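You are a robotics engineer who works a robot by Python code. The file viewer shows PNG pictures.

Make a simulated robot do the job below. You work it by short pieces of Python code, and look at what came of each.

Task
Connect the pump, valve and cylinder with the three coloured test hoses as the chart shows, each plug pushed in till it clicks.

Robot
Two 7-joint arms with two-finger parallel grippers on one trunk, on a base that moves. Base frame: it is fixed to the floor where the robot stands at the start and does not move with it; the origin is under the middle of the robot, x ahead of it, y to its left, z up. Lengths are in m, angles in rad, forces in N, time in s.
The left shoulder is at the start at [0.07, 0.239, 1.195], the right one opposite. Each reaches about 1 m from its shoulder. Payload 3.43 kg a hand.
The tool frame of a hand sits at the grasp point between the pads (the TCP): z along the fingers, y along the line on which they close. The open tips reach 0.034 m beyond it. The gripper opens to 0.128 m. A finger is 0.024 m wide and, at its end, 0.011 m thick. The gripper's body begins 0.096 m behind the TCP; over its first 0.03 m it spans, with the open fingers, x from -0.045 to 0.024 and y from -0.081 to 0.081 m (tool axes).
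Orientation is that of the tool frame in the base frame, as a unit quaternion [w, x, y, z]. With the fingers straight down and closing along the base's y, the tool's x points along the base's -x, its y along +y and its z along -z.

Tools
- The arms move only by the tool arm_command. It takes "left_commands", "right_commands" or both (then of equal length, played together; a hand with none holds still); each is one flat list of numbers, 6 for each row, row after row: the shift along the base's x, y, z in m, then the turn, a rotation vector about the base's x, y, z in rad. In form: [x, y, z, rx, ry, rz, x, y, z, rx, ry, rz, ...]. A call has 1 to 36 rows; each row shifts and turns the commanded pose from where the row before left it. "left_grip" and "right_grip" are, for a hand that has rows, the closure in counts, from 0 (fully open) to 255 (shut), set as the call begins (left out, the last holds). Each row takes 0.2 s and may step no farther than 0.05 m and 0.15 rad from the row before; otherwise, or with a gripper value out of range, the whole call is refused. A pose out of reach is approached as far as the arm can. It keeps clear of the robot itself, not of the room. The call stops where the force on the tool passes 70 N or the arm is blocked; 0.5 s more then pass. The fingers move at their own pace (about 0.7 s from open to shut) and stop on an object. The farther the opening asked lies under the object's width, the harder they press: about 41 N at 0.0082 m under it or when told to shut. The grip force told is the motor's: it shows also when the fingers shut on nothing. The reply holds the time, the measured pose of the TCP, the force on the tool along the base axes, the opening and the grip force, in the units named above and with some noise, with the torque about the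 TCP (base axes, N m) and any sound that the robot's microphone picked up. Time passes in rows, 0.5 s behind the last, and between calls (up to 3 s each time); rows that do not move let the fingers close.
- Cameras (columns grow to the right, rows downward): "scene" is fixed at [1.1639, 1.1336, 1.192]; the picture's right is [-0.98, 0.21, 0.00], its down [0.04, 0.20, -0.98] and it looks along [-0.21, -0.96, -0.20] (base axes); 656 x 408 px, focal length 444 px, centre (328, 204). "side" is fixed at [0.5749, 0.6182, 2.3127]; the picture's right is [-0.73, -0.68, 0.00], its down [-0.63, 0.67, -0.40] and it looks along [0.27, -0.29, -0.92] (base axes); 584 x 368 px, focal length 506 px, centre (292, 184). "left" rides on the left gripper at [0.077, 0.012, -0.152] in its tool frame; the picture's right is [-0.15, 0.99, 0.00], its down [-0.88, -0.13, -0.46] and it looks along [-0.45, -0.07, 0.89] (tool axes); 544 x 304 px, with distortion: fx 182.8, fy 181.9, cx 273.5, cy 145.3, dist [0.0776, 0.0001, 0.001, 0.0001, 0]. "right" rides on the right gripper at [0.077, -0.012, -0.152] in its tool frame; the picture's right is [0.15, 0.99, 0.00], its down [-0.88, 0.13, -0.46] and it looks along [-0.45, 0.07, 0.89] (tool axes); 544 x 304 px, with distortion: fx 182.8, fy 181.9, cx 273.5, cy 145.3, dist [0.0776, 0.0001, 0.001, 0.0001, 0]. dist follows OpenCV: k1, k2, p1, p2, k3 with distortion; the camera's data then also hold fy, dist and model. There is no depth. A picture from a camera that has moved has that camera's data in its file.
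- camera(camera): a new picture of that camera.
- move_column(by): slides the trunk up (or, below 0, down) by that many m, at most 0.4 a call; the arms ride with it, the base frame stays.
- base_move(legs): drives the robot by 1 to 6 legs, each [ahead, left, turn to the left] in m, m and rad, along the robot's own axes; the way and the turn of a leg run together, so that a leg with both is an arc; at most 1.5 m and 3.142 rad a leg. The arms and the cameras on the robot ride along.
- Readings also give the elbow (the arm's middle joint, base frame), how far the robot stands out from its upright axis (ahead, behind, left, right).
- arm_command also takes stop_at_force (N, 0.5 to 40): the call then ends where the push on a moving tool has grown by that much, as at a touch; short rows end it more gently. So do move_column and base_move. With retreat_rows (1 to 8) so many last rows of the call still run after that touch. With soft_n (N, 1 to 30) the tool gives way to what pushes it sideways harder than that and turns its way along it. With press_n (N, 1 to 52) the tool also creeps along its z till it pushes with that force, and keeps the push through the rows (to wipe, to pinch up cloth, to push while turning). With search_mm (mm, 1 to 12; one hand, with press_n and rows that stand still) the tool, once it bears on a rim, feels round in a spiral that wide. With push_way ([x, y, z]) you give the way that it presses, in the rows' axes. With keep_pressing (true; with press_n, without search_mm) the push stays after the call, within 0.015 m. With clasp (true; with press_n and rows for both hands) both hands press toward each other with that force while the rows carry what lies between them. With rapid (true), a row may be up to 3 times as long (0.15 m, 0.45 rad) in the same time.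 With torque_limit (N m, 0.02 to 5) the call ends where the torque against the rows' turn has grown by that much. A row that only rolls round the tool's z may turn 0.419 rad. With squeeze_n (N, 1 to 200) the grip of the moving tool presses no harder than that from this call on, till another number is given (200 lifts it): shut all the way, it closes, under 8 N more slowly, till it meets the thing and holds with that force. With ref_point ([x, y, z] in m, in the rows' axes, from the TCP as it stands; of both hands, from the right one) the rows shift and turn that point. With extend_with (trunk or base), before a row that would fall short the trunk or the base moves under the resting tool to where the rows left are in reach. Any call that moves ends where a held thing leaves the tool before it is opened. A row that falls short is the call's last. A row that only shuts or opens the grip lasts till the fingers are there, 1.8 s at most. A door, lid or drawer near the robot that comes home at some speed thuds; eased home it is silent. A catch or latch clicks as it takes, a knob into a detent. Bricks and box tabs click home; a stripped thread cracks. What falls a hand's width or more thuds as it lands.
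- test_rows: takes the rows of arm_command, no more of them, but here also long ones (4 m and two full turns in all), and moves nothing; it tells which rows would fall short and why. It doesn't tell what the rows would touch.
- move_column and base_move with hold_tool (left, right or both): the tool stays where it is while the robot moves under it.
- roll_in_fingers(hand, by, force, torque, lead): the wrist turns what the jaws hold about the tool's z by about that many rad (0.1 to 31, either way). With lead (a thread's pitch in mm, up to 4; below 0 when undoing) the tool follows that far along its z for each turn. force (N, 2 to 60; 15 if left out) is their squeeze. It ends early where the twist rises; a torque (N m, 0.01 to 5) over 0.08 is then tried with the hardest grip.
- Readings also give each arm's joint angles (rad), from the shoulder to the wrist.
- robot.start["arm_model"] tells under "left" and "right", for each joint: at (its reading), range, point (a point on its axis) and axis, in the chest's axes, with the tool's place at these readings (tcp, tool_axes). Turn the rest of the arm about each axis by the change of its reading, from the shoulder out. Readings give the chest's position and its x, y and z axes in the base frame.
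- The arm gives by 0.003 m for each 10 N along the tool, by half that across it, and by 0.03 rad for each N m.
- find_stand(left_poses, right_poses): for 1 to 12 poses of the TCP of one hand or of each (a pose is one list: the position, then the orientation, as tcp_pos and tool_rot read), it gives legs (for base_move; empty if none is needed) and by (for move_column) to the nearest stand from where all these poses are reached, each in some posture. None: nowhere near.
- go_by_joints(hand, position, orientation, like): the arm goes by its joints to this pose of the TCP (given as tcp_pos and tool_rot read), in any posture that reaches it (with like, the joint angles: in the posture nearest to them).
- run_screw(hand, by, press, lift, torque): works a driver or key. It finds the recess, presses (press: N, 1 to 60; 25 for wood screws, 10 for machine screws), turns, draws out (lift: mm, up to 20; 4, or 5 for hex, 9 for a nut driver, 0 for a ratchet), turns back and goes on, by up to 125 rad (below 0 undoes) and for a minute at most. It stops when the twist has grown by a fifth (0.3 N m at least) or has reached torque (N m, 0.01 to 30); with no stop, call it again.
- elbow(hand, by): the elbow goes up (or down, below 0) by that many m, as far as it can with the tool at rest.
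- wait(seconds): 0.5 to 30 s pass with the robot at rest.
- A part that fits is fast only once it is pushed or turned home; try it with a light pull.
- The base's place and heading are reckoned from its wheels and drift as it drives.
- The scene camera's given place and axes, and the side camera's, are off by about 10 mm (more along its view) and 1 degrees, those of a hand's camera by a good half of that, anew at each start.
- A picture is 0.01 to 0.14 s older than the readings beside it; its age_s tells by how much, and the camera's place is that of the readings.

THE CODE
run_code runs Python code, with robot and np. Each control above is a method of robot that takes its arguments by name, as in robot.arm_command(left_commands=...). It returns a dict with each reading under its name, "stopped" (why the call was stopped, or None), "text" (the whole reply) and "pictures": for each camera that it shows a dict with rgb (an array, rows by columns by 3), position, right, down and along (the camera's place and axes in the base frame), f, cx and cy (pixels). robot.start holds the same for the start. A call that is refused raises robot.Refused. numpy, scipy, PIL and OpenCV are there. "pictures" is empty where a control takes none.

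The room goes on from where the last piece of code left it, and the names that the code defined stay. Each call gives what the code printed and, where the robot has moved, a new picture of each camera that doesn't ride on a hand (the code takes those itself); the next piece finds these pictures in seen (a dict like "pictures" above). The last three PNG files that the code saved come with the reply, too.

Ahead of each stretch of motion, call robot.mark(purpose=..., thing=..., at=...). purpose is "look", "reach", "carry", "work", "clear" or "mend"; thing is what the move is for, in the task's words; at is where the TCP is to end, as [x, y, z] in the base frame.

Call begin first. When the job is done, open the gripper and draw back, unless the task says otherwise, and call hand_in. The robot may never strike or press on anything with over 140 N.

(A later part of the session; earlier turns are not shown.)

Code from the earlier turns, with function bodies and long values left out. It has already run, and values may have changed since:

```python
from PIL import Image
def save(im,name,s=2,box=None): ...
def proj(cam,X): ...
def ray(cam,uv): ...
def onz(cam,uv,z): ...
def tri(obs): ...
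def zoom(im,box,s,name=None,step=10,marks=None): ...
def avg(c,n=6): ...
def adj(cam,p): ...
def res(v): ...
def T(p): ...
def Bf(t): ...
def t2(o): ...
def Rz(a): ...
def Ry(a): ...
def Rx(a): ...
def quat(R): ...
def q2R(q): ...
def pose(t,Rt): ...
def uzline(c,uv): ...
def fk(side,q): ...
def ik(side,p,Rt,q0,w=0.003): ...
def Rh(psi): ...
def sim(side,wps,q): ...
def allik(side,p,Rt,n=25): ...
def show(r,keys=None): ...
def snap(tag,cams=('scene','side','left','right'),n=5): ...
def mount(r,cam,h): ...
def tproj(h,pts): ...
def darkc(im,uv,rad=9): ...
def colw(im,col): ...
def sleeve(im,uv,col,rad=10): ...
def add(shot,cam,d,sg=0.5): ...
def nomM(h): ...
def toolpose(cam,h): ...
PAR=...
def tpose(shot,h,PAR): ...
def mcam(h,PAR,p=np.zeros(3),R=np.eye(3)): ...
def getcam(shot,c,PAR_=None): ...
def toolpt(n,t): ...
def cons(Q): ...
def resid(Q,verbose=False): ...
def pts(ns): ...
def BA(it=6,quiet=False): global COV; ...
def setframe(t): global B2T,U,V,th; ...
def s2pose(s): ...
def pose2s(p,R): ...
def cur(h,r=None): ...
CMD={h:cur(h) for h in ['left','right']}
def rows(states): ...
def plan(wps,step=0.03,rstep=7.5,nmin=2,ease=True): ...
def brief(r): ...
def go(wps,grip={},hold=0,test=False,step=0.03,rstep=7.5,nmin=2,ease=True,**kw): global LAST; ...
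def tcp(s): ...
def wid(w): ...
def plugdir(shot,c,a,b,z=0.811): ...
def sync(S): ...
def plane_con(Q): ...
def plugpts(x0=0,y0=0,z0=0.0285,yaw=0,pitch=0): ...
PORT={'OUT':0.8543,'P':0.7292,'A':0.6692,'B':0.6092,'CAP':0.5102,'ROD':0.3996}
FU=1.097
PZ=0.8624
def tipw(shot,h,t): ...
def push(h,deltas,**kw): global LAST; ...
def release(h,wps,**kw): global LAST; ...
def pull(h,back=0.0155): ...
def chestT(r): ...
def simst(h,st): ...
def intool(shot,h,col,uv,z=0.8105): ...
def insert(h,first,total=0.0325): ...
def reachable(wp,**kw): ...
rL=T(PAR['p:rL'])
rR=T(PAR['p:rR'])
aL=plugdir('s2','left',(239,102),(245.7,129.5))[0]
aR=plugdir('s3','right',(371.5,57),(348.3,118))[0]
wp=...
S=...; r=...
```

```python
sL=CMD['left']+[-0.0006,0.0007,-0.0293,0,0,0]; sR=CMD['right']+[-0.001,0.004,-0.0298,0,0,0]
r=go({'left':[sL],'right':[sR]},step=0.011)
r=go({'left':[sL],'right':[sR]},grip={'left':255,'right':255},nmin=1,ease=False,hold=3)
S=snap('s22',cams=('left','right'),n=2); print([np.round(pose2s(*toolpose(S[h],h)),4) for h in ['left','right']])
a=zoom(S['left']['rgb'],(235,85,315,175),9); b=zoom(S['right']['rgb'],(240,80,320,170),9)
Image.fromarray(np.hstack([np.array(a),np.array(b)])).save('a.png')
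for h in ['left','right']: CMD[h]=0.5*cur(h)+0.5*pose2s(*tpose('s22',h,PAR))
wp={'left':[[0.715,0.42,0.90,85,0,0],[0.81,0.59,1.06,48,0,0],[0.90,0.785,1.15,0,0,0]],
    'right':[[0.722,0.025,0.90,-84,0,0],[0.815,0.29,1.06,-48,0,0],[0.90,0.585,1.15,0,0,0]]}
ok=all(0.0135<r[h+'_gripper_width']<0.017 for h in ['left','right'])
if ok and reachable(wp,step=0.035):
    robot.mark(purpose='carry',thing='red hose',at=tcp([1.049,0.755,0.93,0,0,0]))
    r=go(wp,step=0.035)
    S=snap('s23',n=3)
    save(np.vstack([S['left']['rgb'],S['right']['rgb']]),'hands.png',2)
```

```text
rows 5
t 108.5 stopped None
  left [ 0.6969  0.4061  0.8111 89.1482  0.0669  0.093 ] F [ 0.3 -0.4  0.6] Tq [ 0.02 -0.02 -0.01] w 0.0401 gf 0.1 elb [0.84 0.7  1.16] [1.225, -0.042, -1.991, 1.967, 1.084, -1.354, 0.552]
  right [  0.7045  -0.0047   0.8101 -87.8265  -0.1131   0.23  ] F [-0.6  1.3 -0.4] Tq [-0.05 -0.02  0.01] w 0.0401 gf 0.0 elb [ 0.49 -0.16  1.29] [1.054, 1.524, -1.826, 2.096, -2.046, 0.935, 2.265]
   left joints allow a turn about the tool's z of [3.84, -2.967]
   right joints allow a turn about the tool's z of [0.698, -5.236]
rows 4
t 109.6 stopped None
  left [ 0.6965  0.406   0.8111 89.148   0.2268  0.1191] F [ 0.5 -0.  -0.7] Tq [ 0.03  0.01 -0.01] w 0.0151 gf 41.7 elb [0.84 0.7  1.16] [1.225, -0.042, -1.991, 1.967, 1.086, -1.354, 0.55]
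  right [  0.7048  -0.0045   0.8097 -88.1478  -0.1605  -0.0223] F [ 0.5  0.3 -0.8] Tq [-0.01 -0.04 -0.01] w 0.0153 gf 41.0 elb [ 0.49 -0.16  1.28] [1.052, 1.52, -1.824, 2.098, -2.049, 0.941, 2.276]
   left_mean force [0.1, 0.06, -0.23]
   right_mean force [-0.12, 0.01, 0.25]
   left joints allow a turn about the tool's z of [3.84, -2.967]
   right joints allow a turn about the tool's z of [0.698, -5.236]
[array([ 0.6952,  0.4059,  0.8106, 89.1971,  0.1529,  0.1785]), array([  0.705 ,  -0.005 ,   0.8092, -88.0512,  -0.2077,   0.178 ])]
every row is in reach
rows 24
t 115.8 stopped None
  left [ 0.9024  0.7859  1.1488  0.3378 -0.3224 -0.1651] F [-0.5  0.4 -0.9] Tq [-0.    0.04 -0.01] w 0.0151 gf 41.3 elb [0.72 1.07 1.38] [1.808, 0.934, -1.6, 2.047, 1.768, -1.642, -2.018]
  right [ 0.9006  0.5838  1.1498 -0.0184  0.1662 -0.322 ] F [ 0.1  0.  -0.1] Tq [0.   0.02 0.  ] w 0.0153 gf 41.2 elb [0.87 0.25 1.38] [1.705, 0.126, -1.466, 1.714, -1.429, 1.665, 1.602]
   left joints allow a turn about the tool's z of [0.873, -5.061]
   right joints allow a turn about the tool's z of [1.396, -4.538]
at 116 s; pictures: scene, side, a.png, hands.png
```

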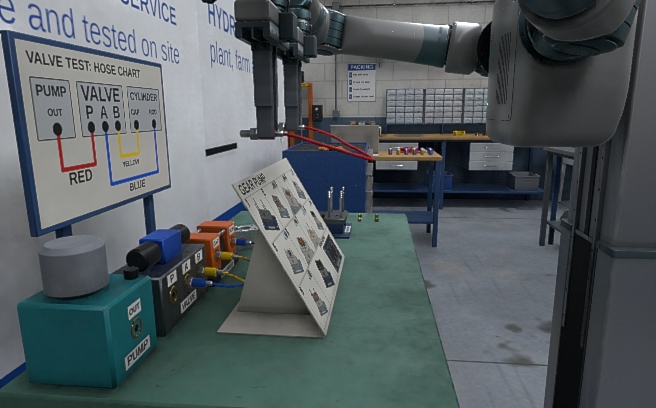

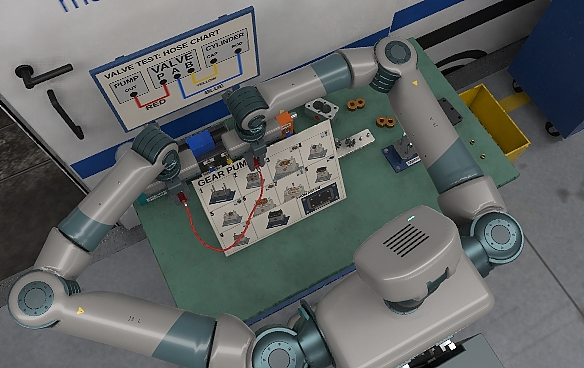

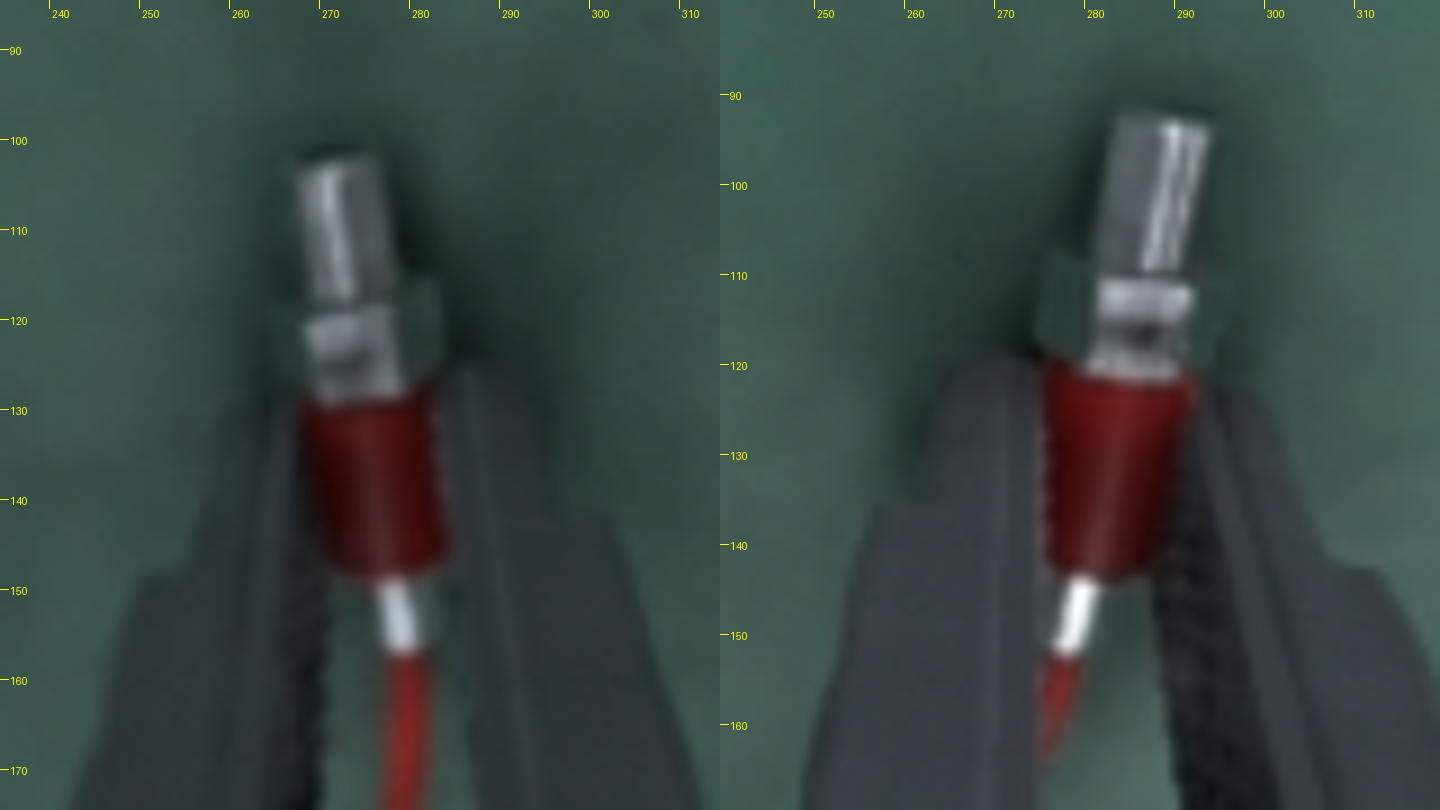

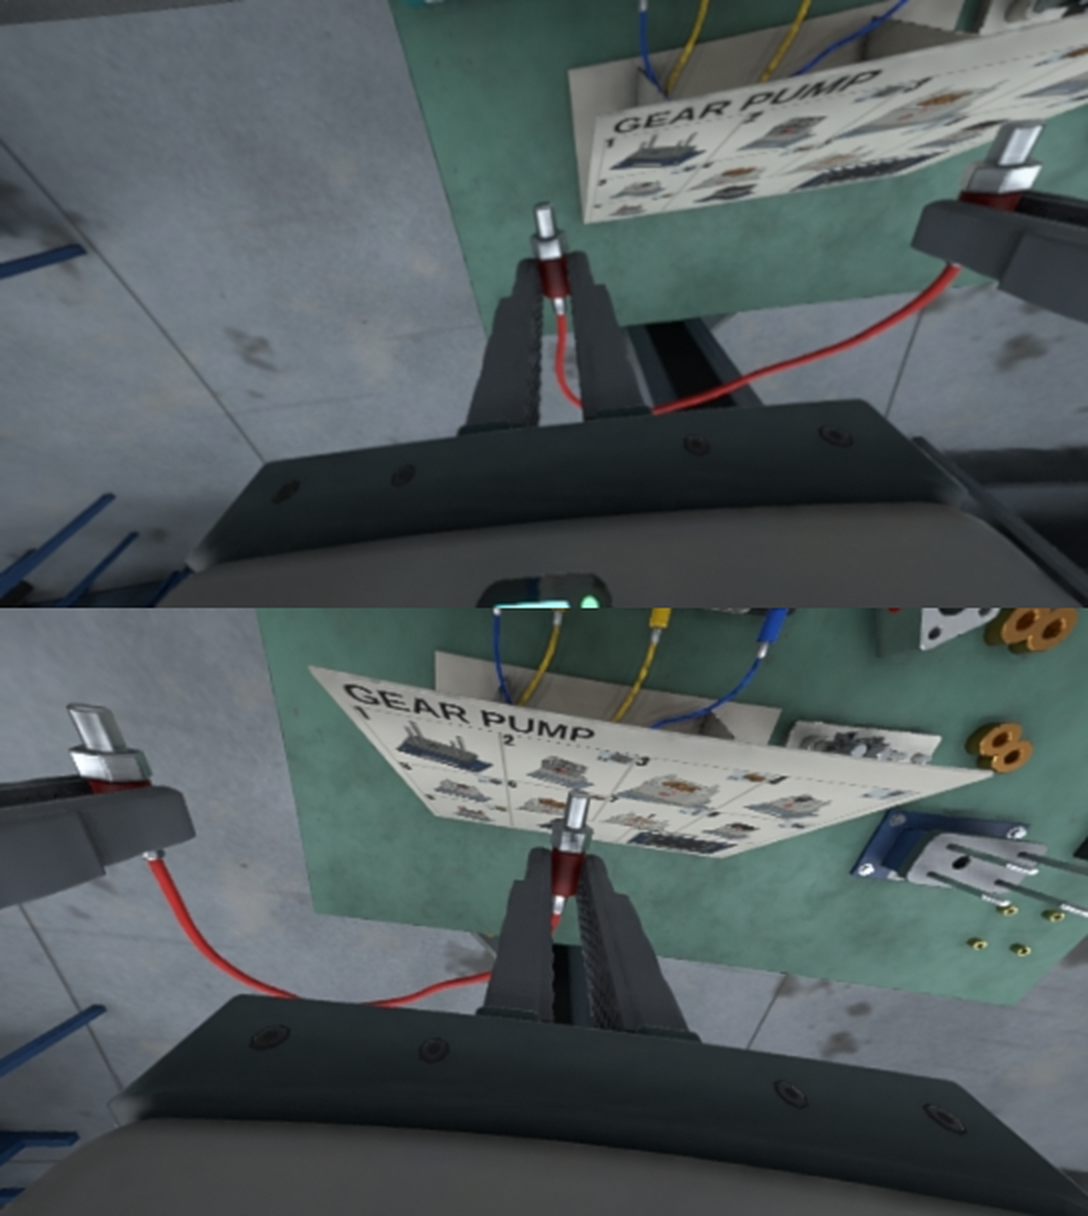

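```python
robot.mark(purpose='carry',thing='red hose',at=tcp([0.90,0.755,1.15,0,0,0]))
r=robot.base_move(legs=[[0,0.17,0]]); LAST=r; brief(r); print(r['robot x, y, heading'])
S=snap('s24',n=4)
for h in ['left','right']: print(h,np.round(pose2s(*tpose('s24',h,PAR)),4))
zoom(S['left']['rgb'],(250,0,544,150),6,'a.png',marks=proj(getcam('s24','left'),[PAR['p:'+k] for k in ['cTL','cBL','fBL','fBR','cBR','cTR']]))
zoom(S['right']['rgb'],(230,0,544,180),5.5,'b.png',marks=proj(getcam('s24','right'),[PAR['p:'+k] for k in ['cTL','cBL','fBL','fBR','cBR','cTR','KFL']]))
TL=[0.0405,-0.0003,0.0277]; TR=[0.0408,-0.0002,0.0265]
zoom(S['scene']['rgb'],(170,110,330,190),10,'c.png',marks=proj(getcam('s24','scene'),[tipw('s24','left',TL),tipw('s24','right',TR)]))
```

```text
t 118.3 stopped None
  left [ 0.8995  0.9534  1.1496  0.321  -0.1133 -0.0173] F [-0.8  0.3 -1.2] Tq [-0.03  0.01 -0.03] w 0.0151 gf 40.9 elb [0.72 1.24 1.38] [1.81, 0.93, -1.6, 2.049, 1.768, -1.646, -2.014]
  right [ 0.8995  0.755   1.1506 -0.0181  0.2794 -0.3044] F [-0.3  0.1 -0.8] Tq [ 0.03 -0.01  0.  ] w 0.0153 gf 40.4 elb [0.87 0.42 1.38] [1.705, 0.124, -1.468, 1.714, -1.429, 1.665, 1.604]
[0.561, 0.5303, -0.305]
left [ 0.8994  0.9543  1.1509  0.3359 -0.0546  0.0517]
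right [ 0.9006  0.7549  1.1513  0.118   0.1823 -0.199 ]
at 118 s; pictures: scene, side, a.png, b.png, c.png
```

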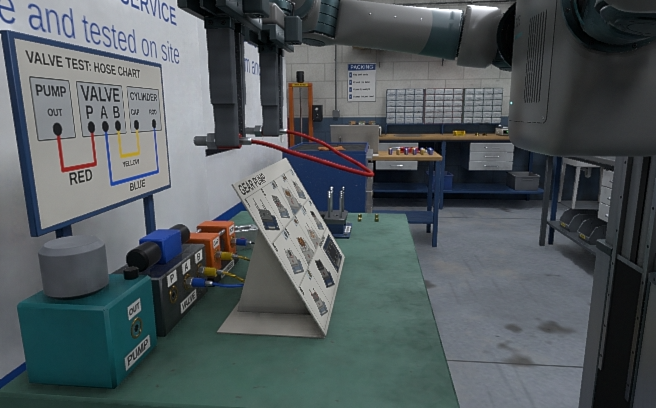

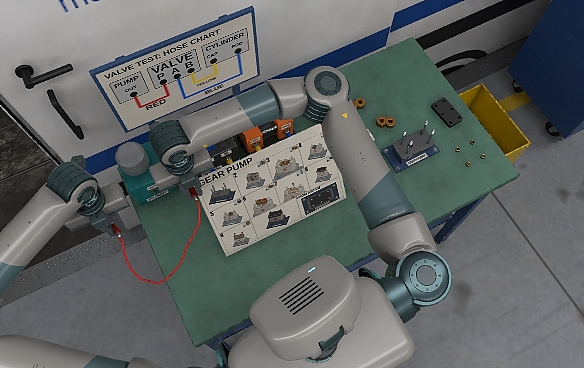

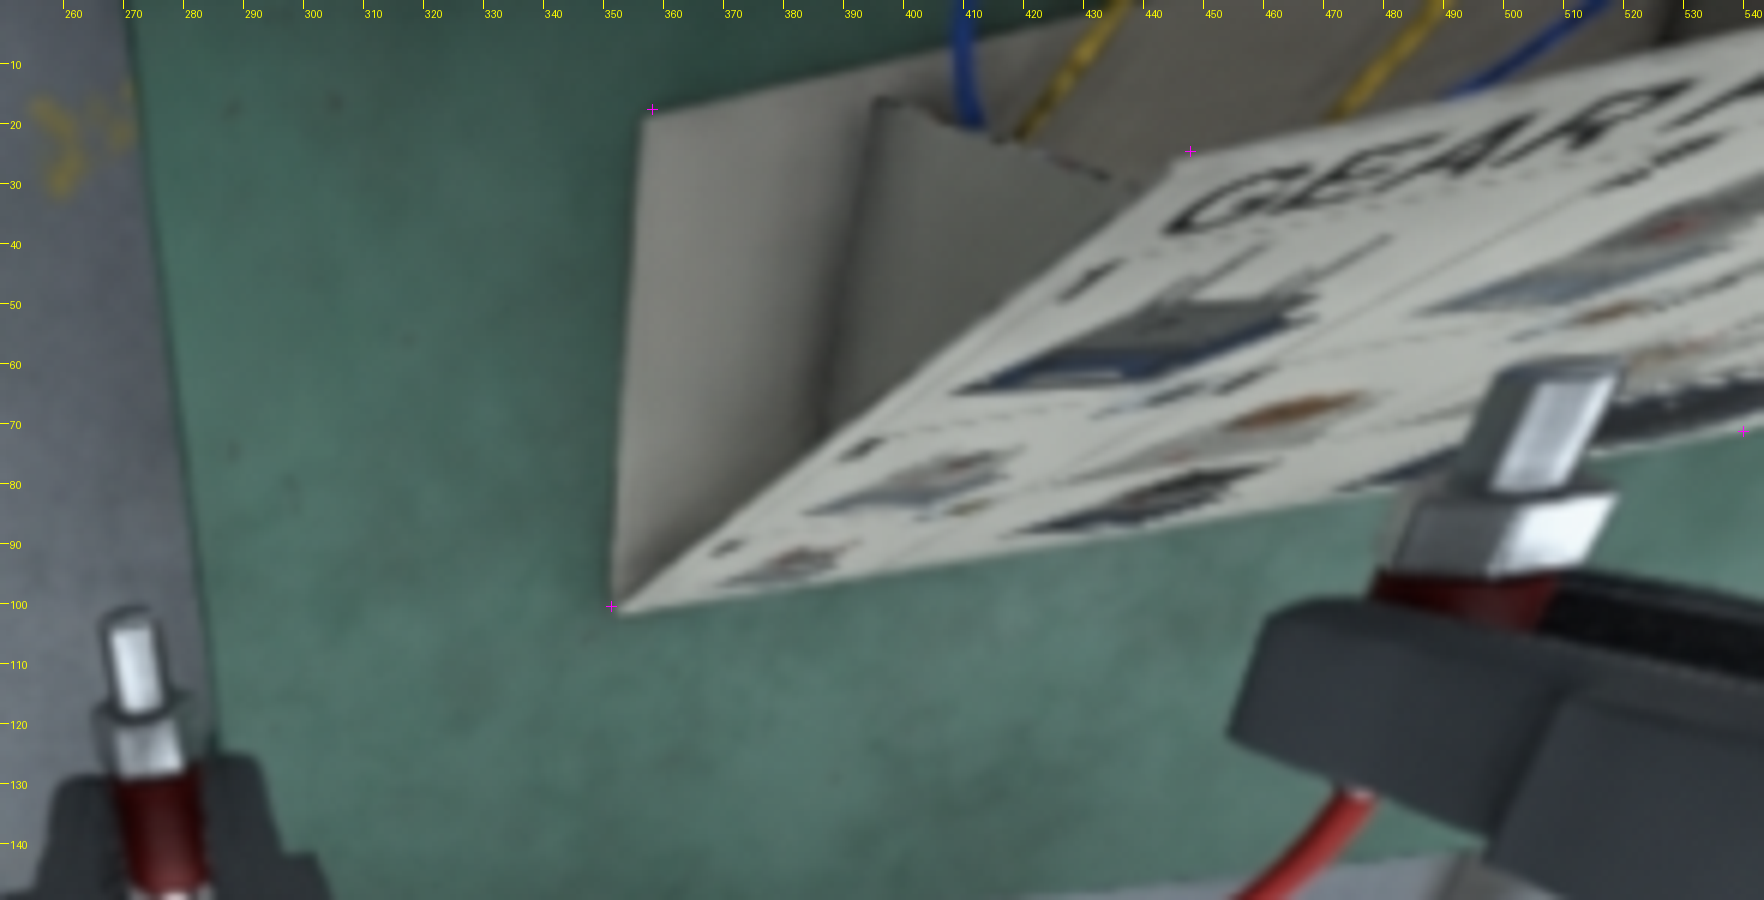

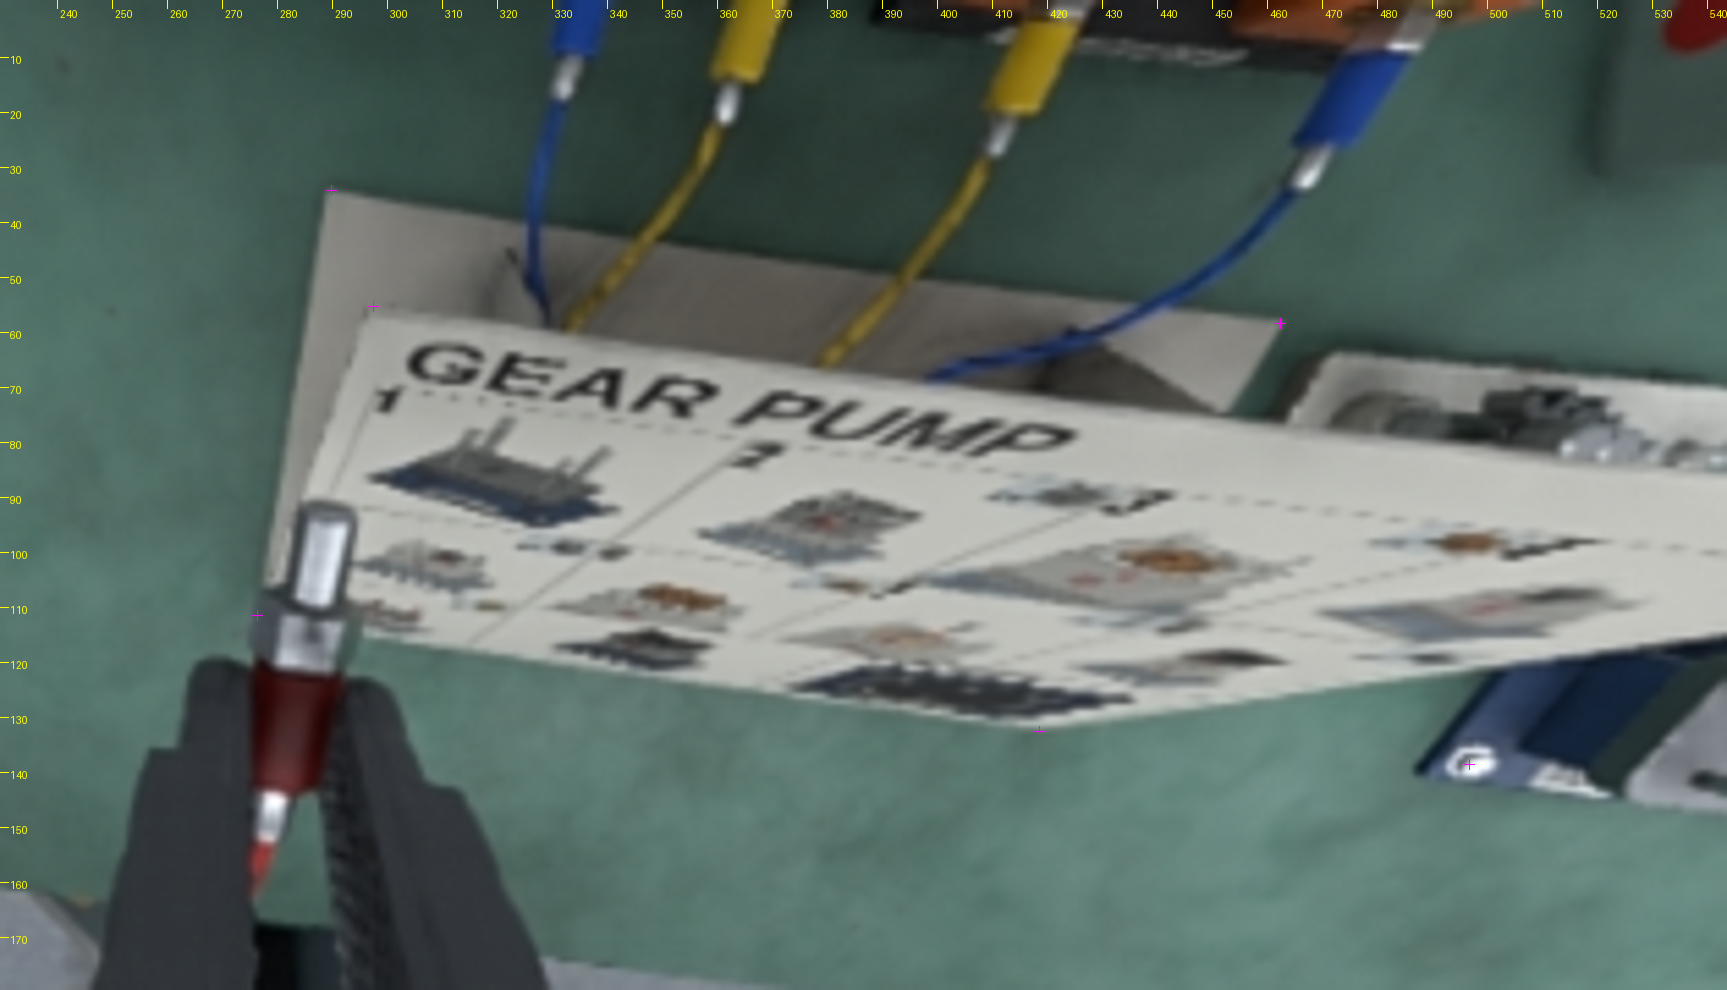

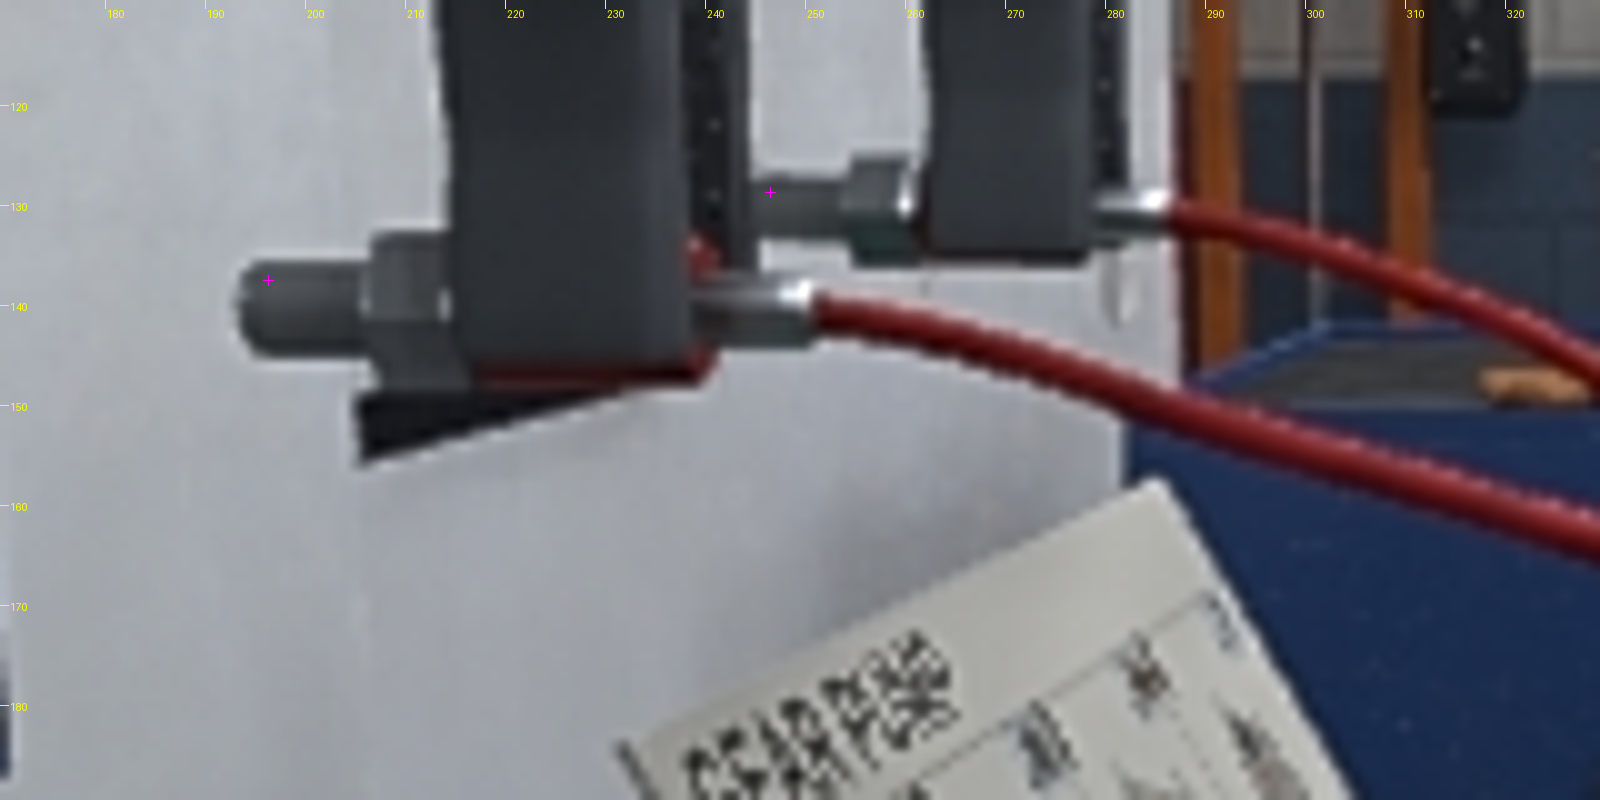

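```python
for h in ['left','right']: CMD[h]=0.5*cur(h)+0.5*pose2s(*tpose('s24',h,PAR))
wp={'right':[[1.02,0.76,1.135,0,0,0],[1.046,0.76,1.06,0,0,0],[1.046,0.755,0.96,0,0,0],[1.047,0.7292,0.8625,0,0,0]],
    'left':[[1.02,0.96,1.135,0,0,0],[1.045,0.96,1.06,0,0,0],[1.045,0.955,0.97,0,0,0],[1.045,0.932,0.90,0,0,0]]}
if reachable(wp,step=0.022):
    robot.mark(purpose='carry',thing='red hose plug to valve port P',at=tcp(wp['right'][-1]))
    r=go(wp,step=0.022,hold=1)
    S=snap('s25',n=4)
    print(T(tipw('s25','left',TL)),T(tipw('s25','right',TR)))
    zoom(S['scene']['rgb'],(120,260,220,345),12,'c.png',step=5,marks=proj(getcam('s25','scene'),[tipw('s25','left',TL),tipw('s25','right',TR),Bf([FU,PORT['P'],PZ]),Bf([FU,PORT['OUT'],PZ])]))
    zoom(S['right']['rgb'],(30,40,500,170),3.8,'b.png',marks=proj(getcam('s25','right'),[PAR['p:vFL'],PAR['p:vFR'],tipw('s25','right',TR),Bf([1.0465,0.6692,PZ]),Bf([1.0465,0.6092,PZ])]))
    save(np.vstack([S['left']['rgb'],S['right']['rgb']]),'hands.png',2.5)
```

```text
every row is in reach
rows 22
t 123.7 stopped None
  left [ 1.0447  0.9323  0.8999 -0.2457 -0.1906 -0.2621] F [-1.  -0.2 -0.5] Tq [ 0.03 -0.    0.02] w 0.0151 gf 41.0 elb [0.8  1.15 1.25] [1.412, 0.66, -1.719, 1.484, 1.457, -1.309, -2.297]
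  right [1.0458 0.729  0.863  0.0944 0.1133 0.0175] F [-1.   0.5 -0.9] Tq [-0.03  0.01  0.02] w 0.0153 gf 40.5 elb [0.86 0.45 1.21] [1.326, 0.047, -1.691, 1.108, -1.738, 1.34, 1.096]
   left joints allow a turn about the tool's z of [0.698, -5.236]
   right joints allow a turn about the tool's z of [1.92, -4.014]
[1.08613481 0.93156183 0.89934335] [1.08645727 0.72936454 0.86263694]
at 124 s; pictures: scene, side, c.png, b.png, hands.png
```

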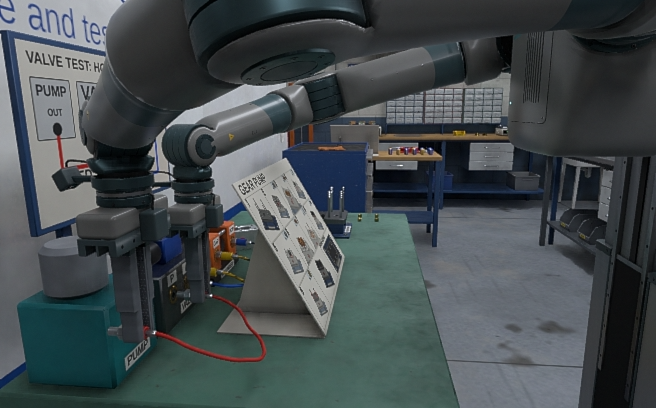

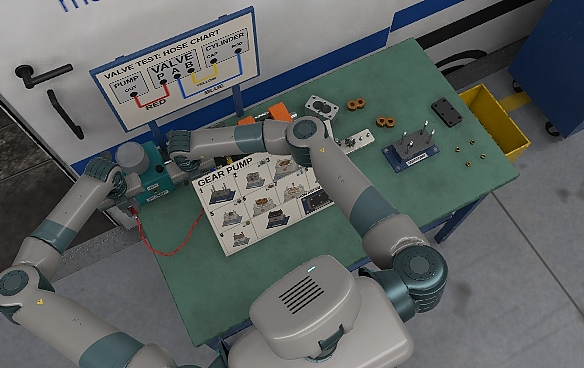

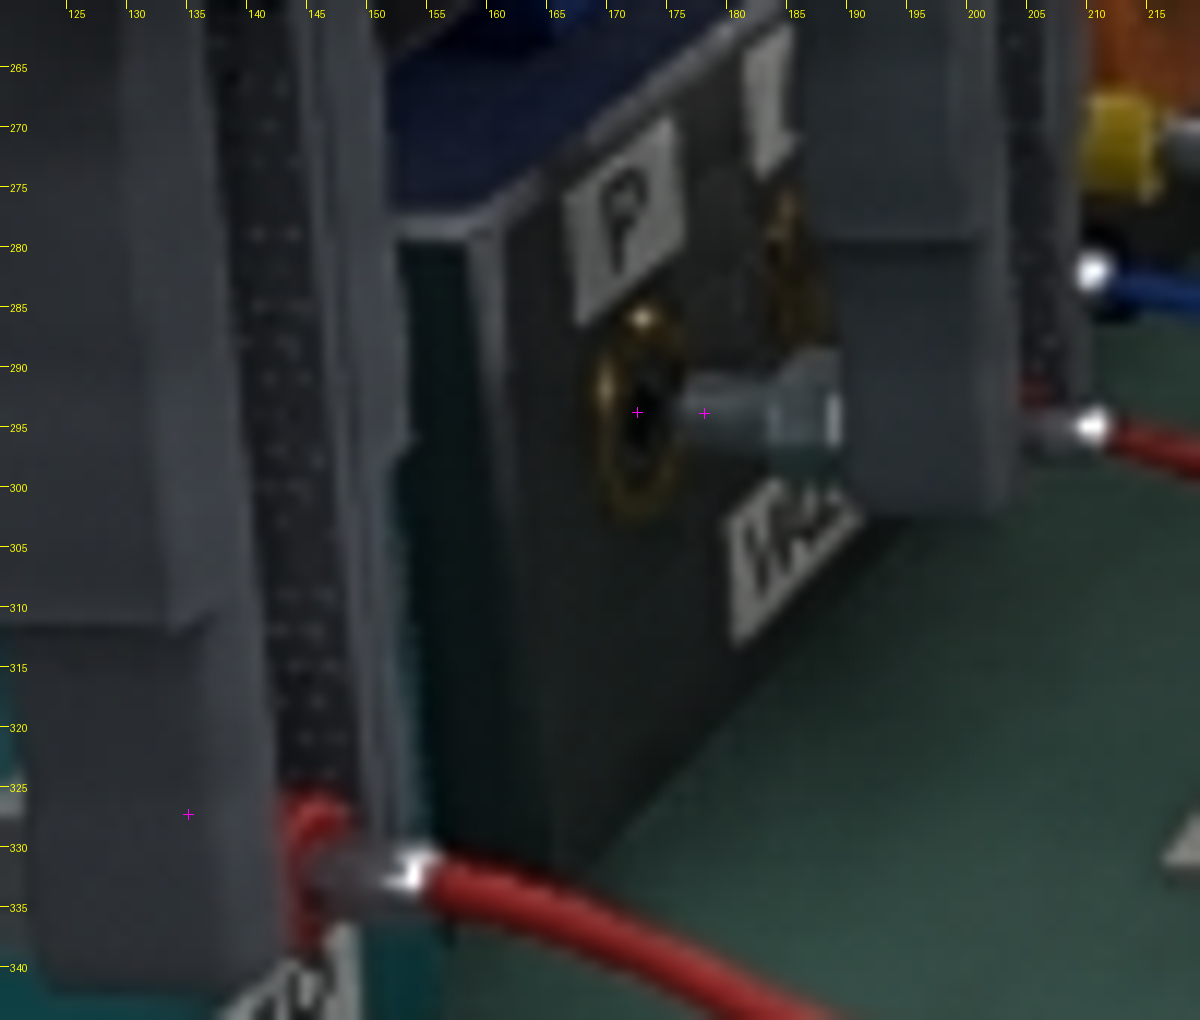

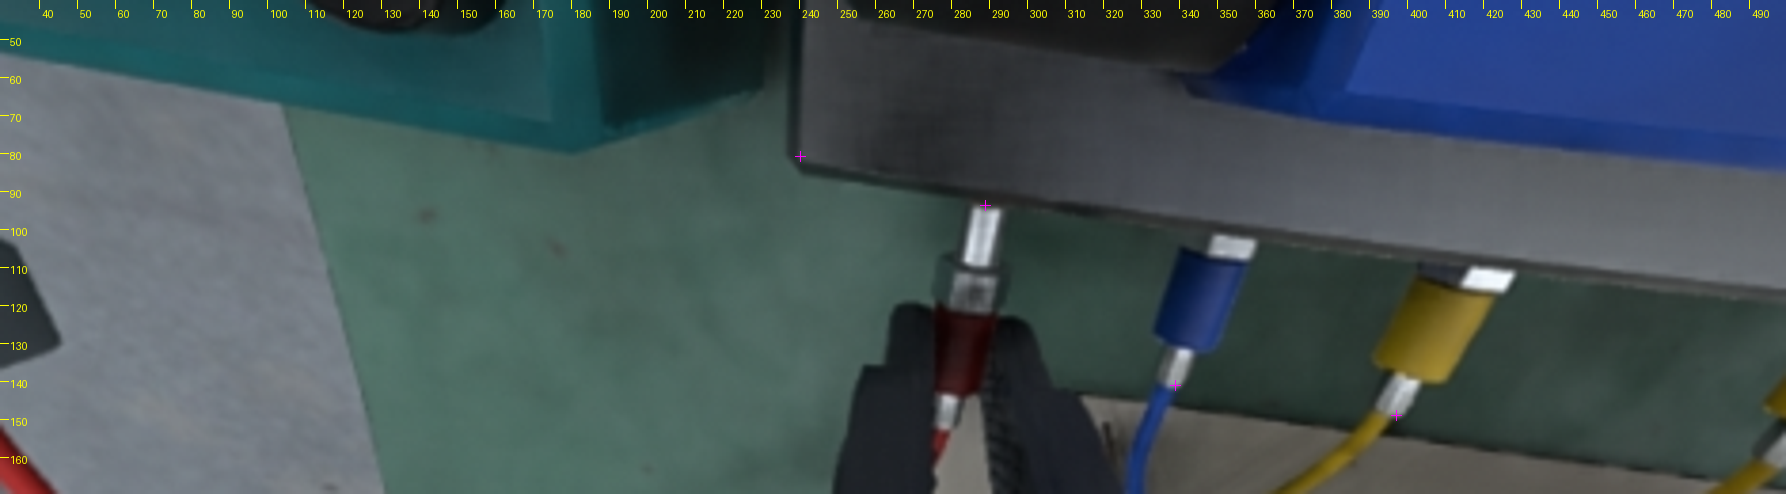

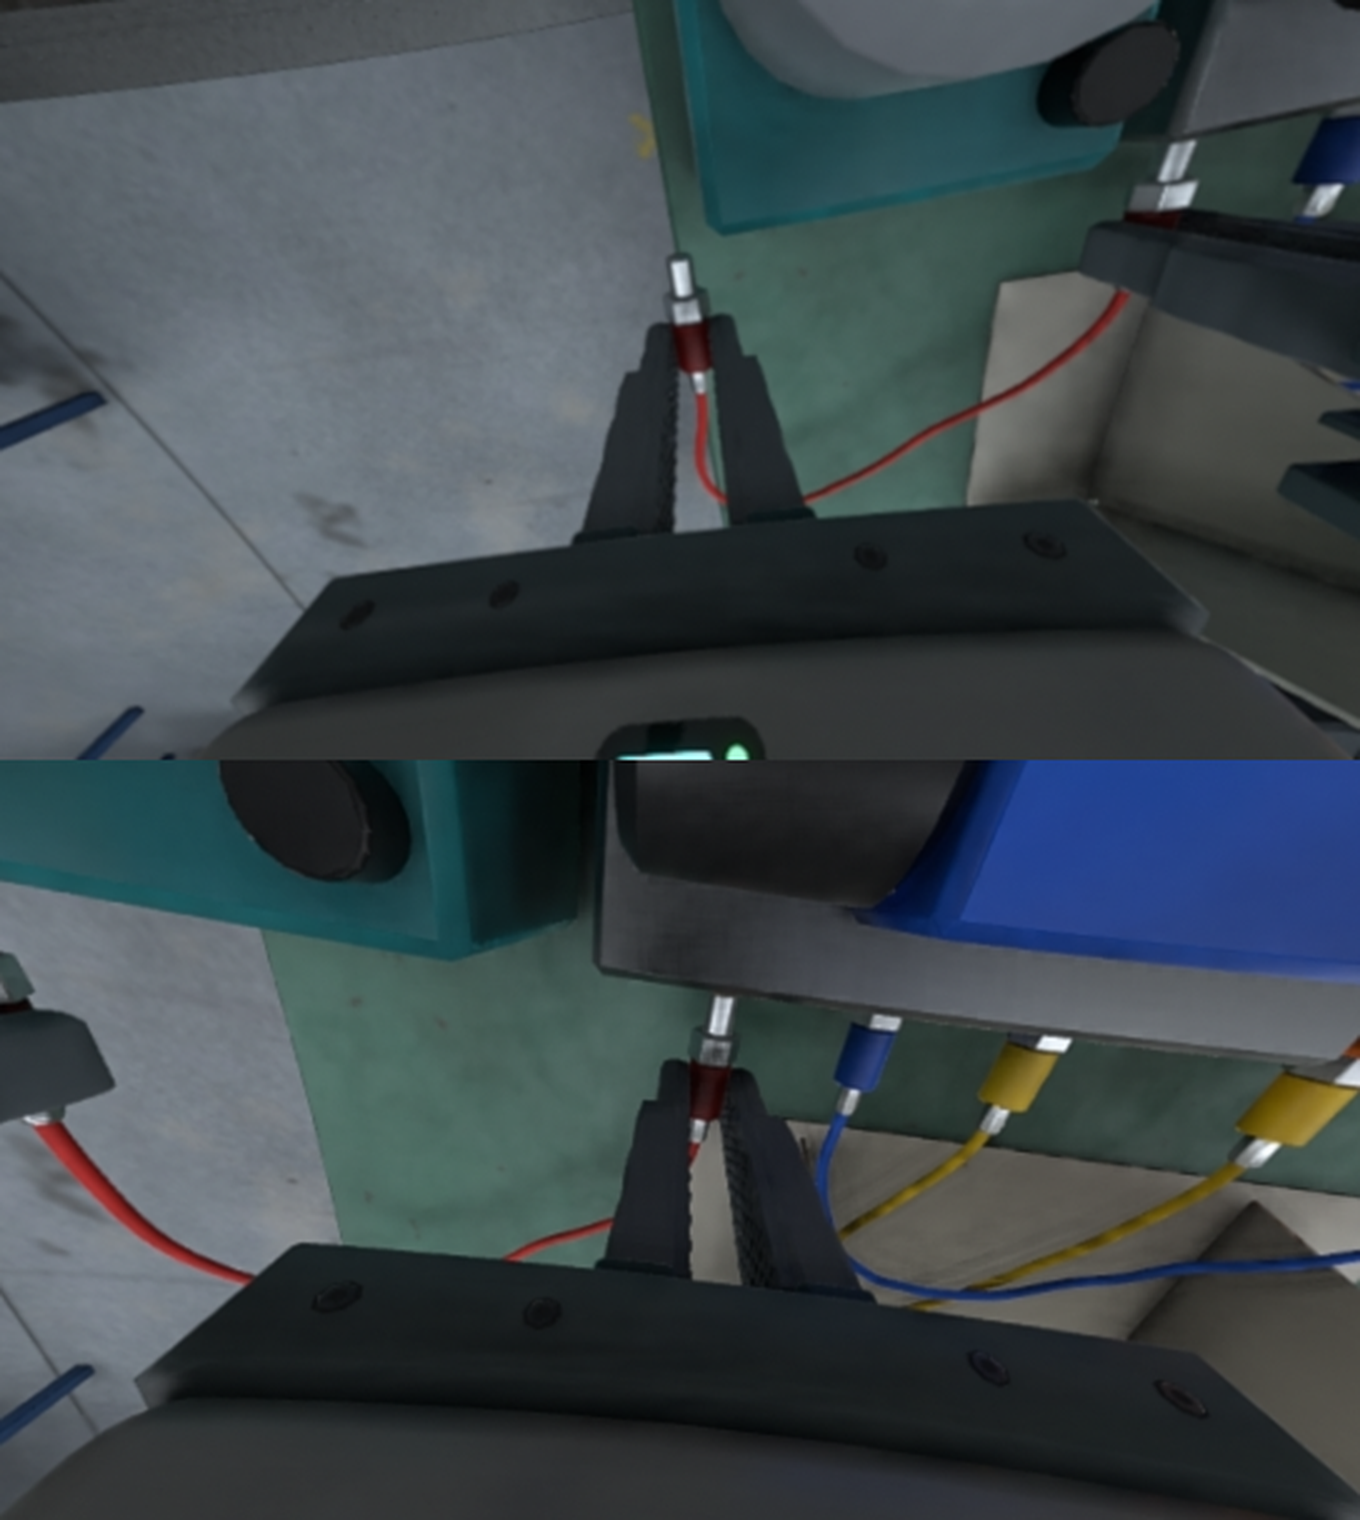

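```python
cr=getcam('s25','right')
print(T(onz(cr,(336.7,141.3),PZ)),T(onz(cr,(394.5,149.3),PZ)),T(onz(cr,(345.6,118),PZ)),T(onz(cr,(238.3,83),0.9047)),T(onz(cr,(289,94),0.8626)))
robot.mark(purpose='work',thing='red hose plug into valve port P',at=tcp([1.068,0.731,0.8625,0,0,0]))
r=insert('right',[0.0015,0.0019,0.0],total=0.0325)
if r.get('heard') and r['stopped'] is None:
    r,F=pull('right',0.016)
S=snap('s26',cams=('scene','right','left'),n=3)
zoom(S['scene']['rgb'],(140,260,230,325),12,'c.png',step=5)
zoom(S['right']['rgb'],(220,80,460,180),6,'a.png')
zoom(S['left']['rgb'],(250,30,470,120),7,'b.png')
```

```text
[1.04570009 0.67131356 0.8624    ] [1.04552601 0.61121981 0.8624    ] [1.07131397 0.67059964 0.8624    ] [1.0959835  0.76873004 0.9047    ] [1.08615434 0.72910555 0.8626    ]
t 127.5 stopped None
  left [ 1.0424  0.9322  0.9013 -0.2458 -0.1727 -0.3752] F [-0.5  0.7  0.6] Tq [ 0.02 -0.02  0.05] w 0.0151 gf 41.3 elb [0.8  1.15 1.26] [1.41, 0.656, -1.719, 1.477, 1.459, -1.309, -2.3]
  right [ 1.068   0.7313  0.8616  0.0977 -0.3062  1.2284] F [-21.5  -4.4   1.4] Tq [-0.12  0.42 -0.08] w 0.0153 gf 41.4 elb [0.86 0.48 1.21] [1.321, -0.019, -1.674, 0.918, -1.698, 1.356, 0.963]
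   right joints allow a turn about the tool's z of [2.094, -3.84]
   heard snap
t 128.7 stopped None
  left [ 1.0457  0.9317  0.8976 -0.1323 -0.2086 -0.1487] F [ 0.3 -0.  -1.4] Tq [ 0.01 -0.01  0.  ] w 0.0151 gf 41.4 elb [0.79 1.16 1.25] [1.412, 0.66, -1.719, 1.489, 1.457, -1.309, -2.292]
  right [ 1.069   0.7309  0.8615 -0.0182  0.1059 -0.6794] F [13.1  1.9 -2.2] Tq [ 0.07 -0.22  0.07] w 0.0153 gf 41.3 elb [0.86 0.46 1.21] [1.328, 0.017, -1.684, 1.018, -1.733, 1.332, 1.035]
   left_mean force [0.09, -0.47, -0.15]
   right_mean force [10.97, -1.42, -1.03]
   right joints allow a turn about the tool's z of [1.92, -4.014]
pull [10.8824234   1.98246337 -1.03      ]
at 129 s; pictures: scene, side, c.png, a.png, b.png
```

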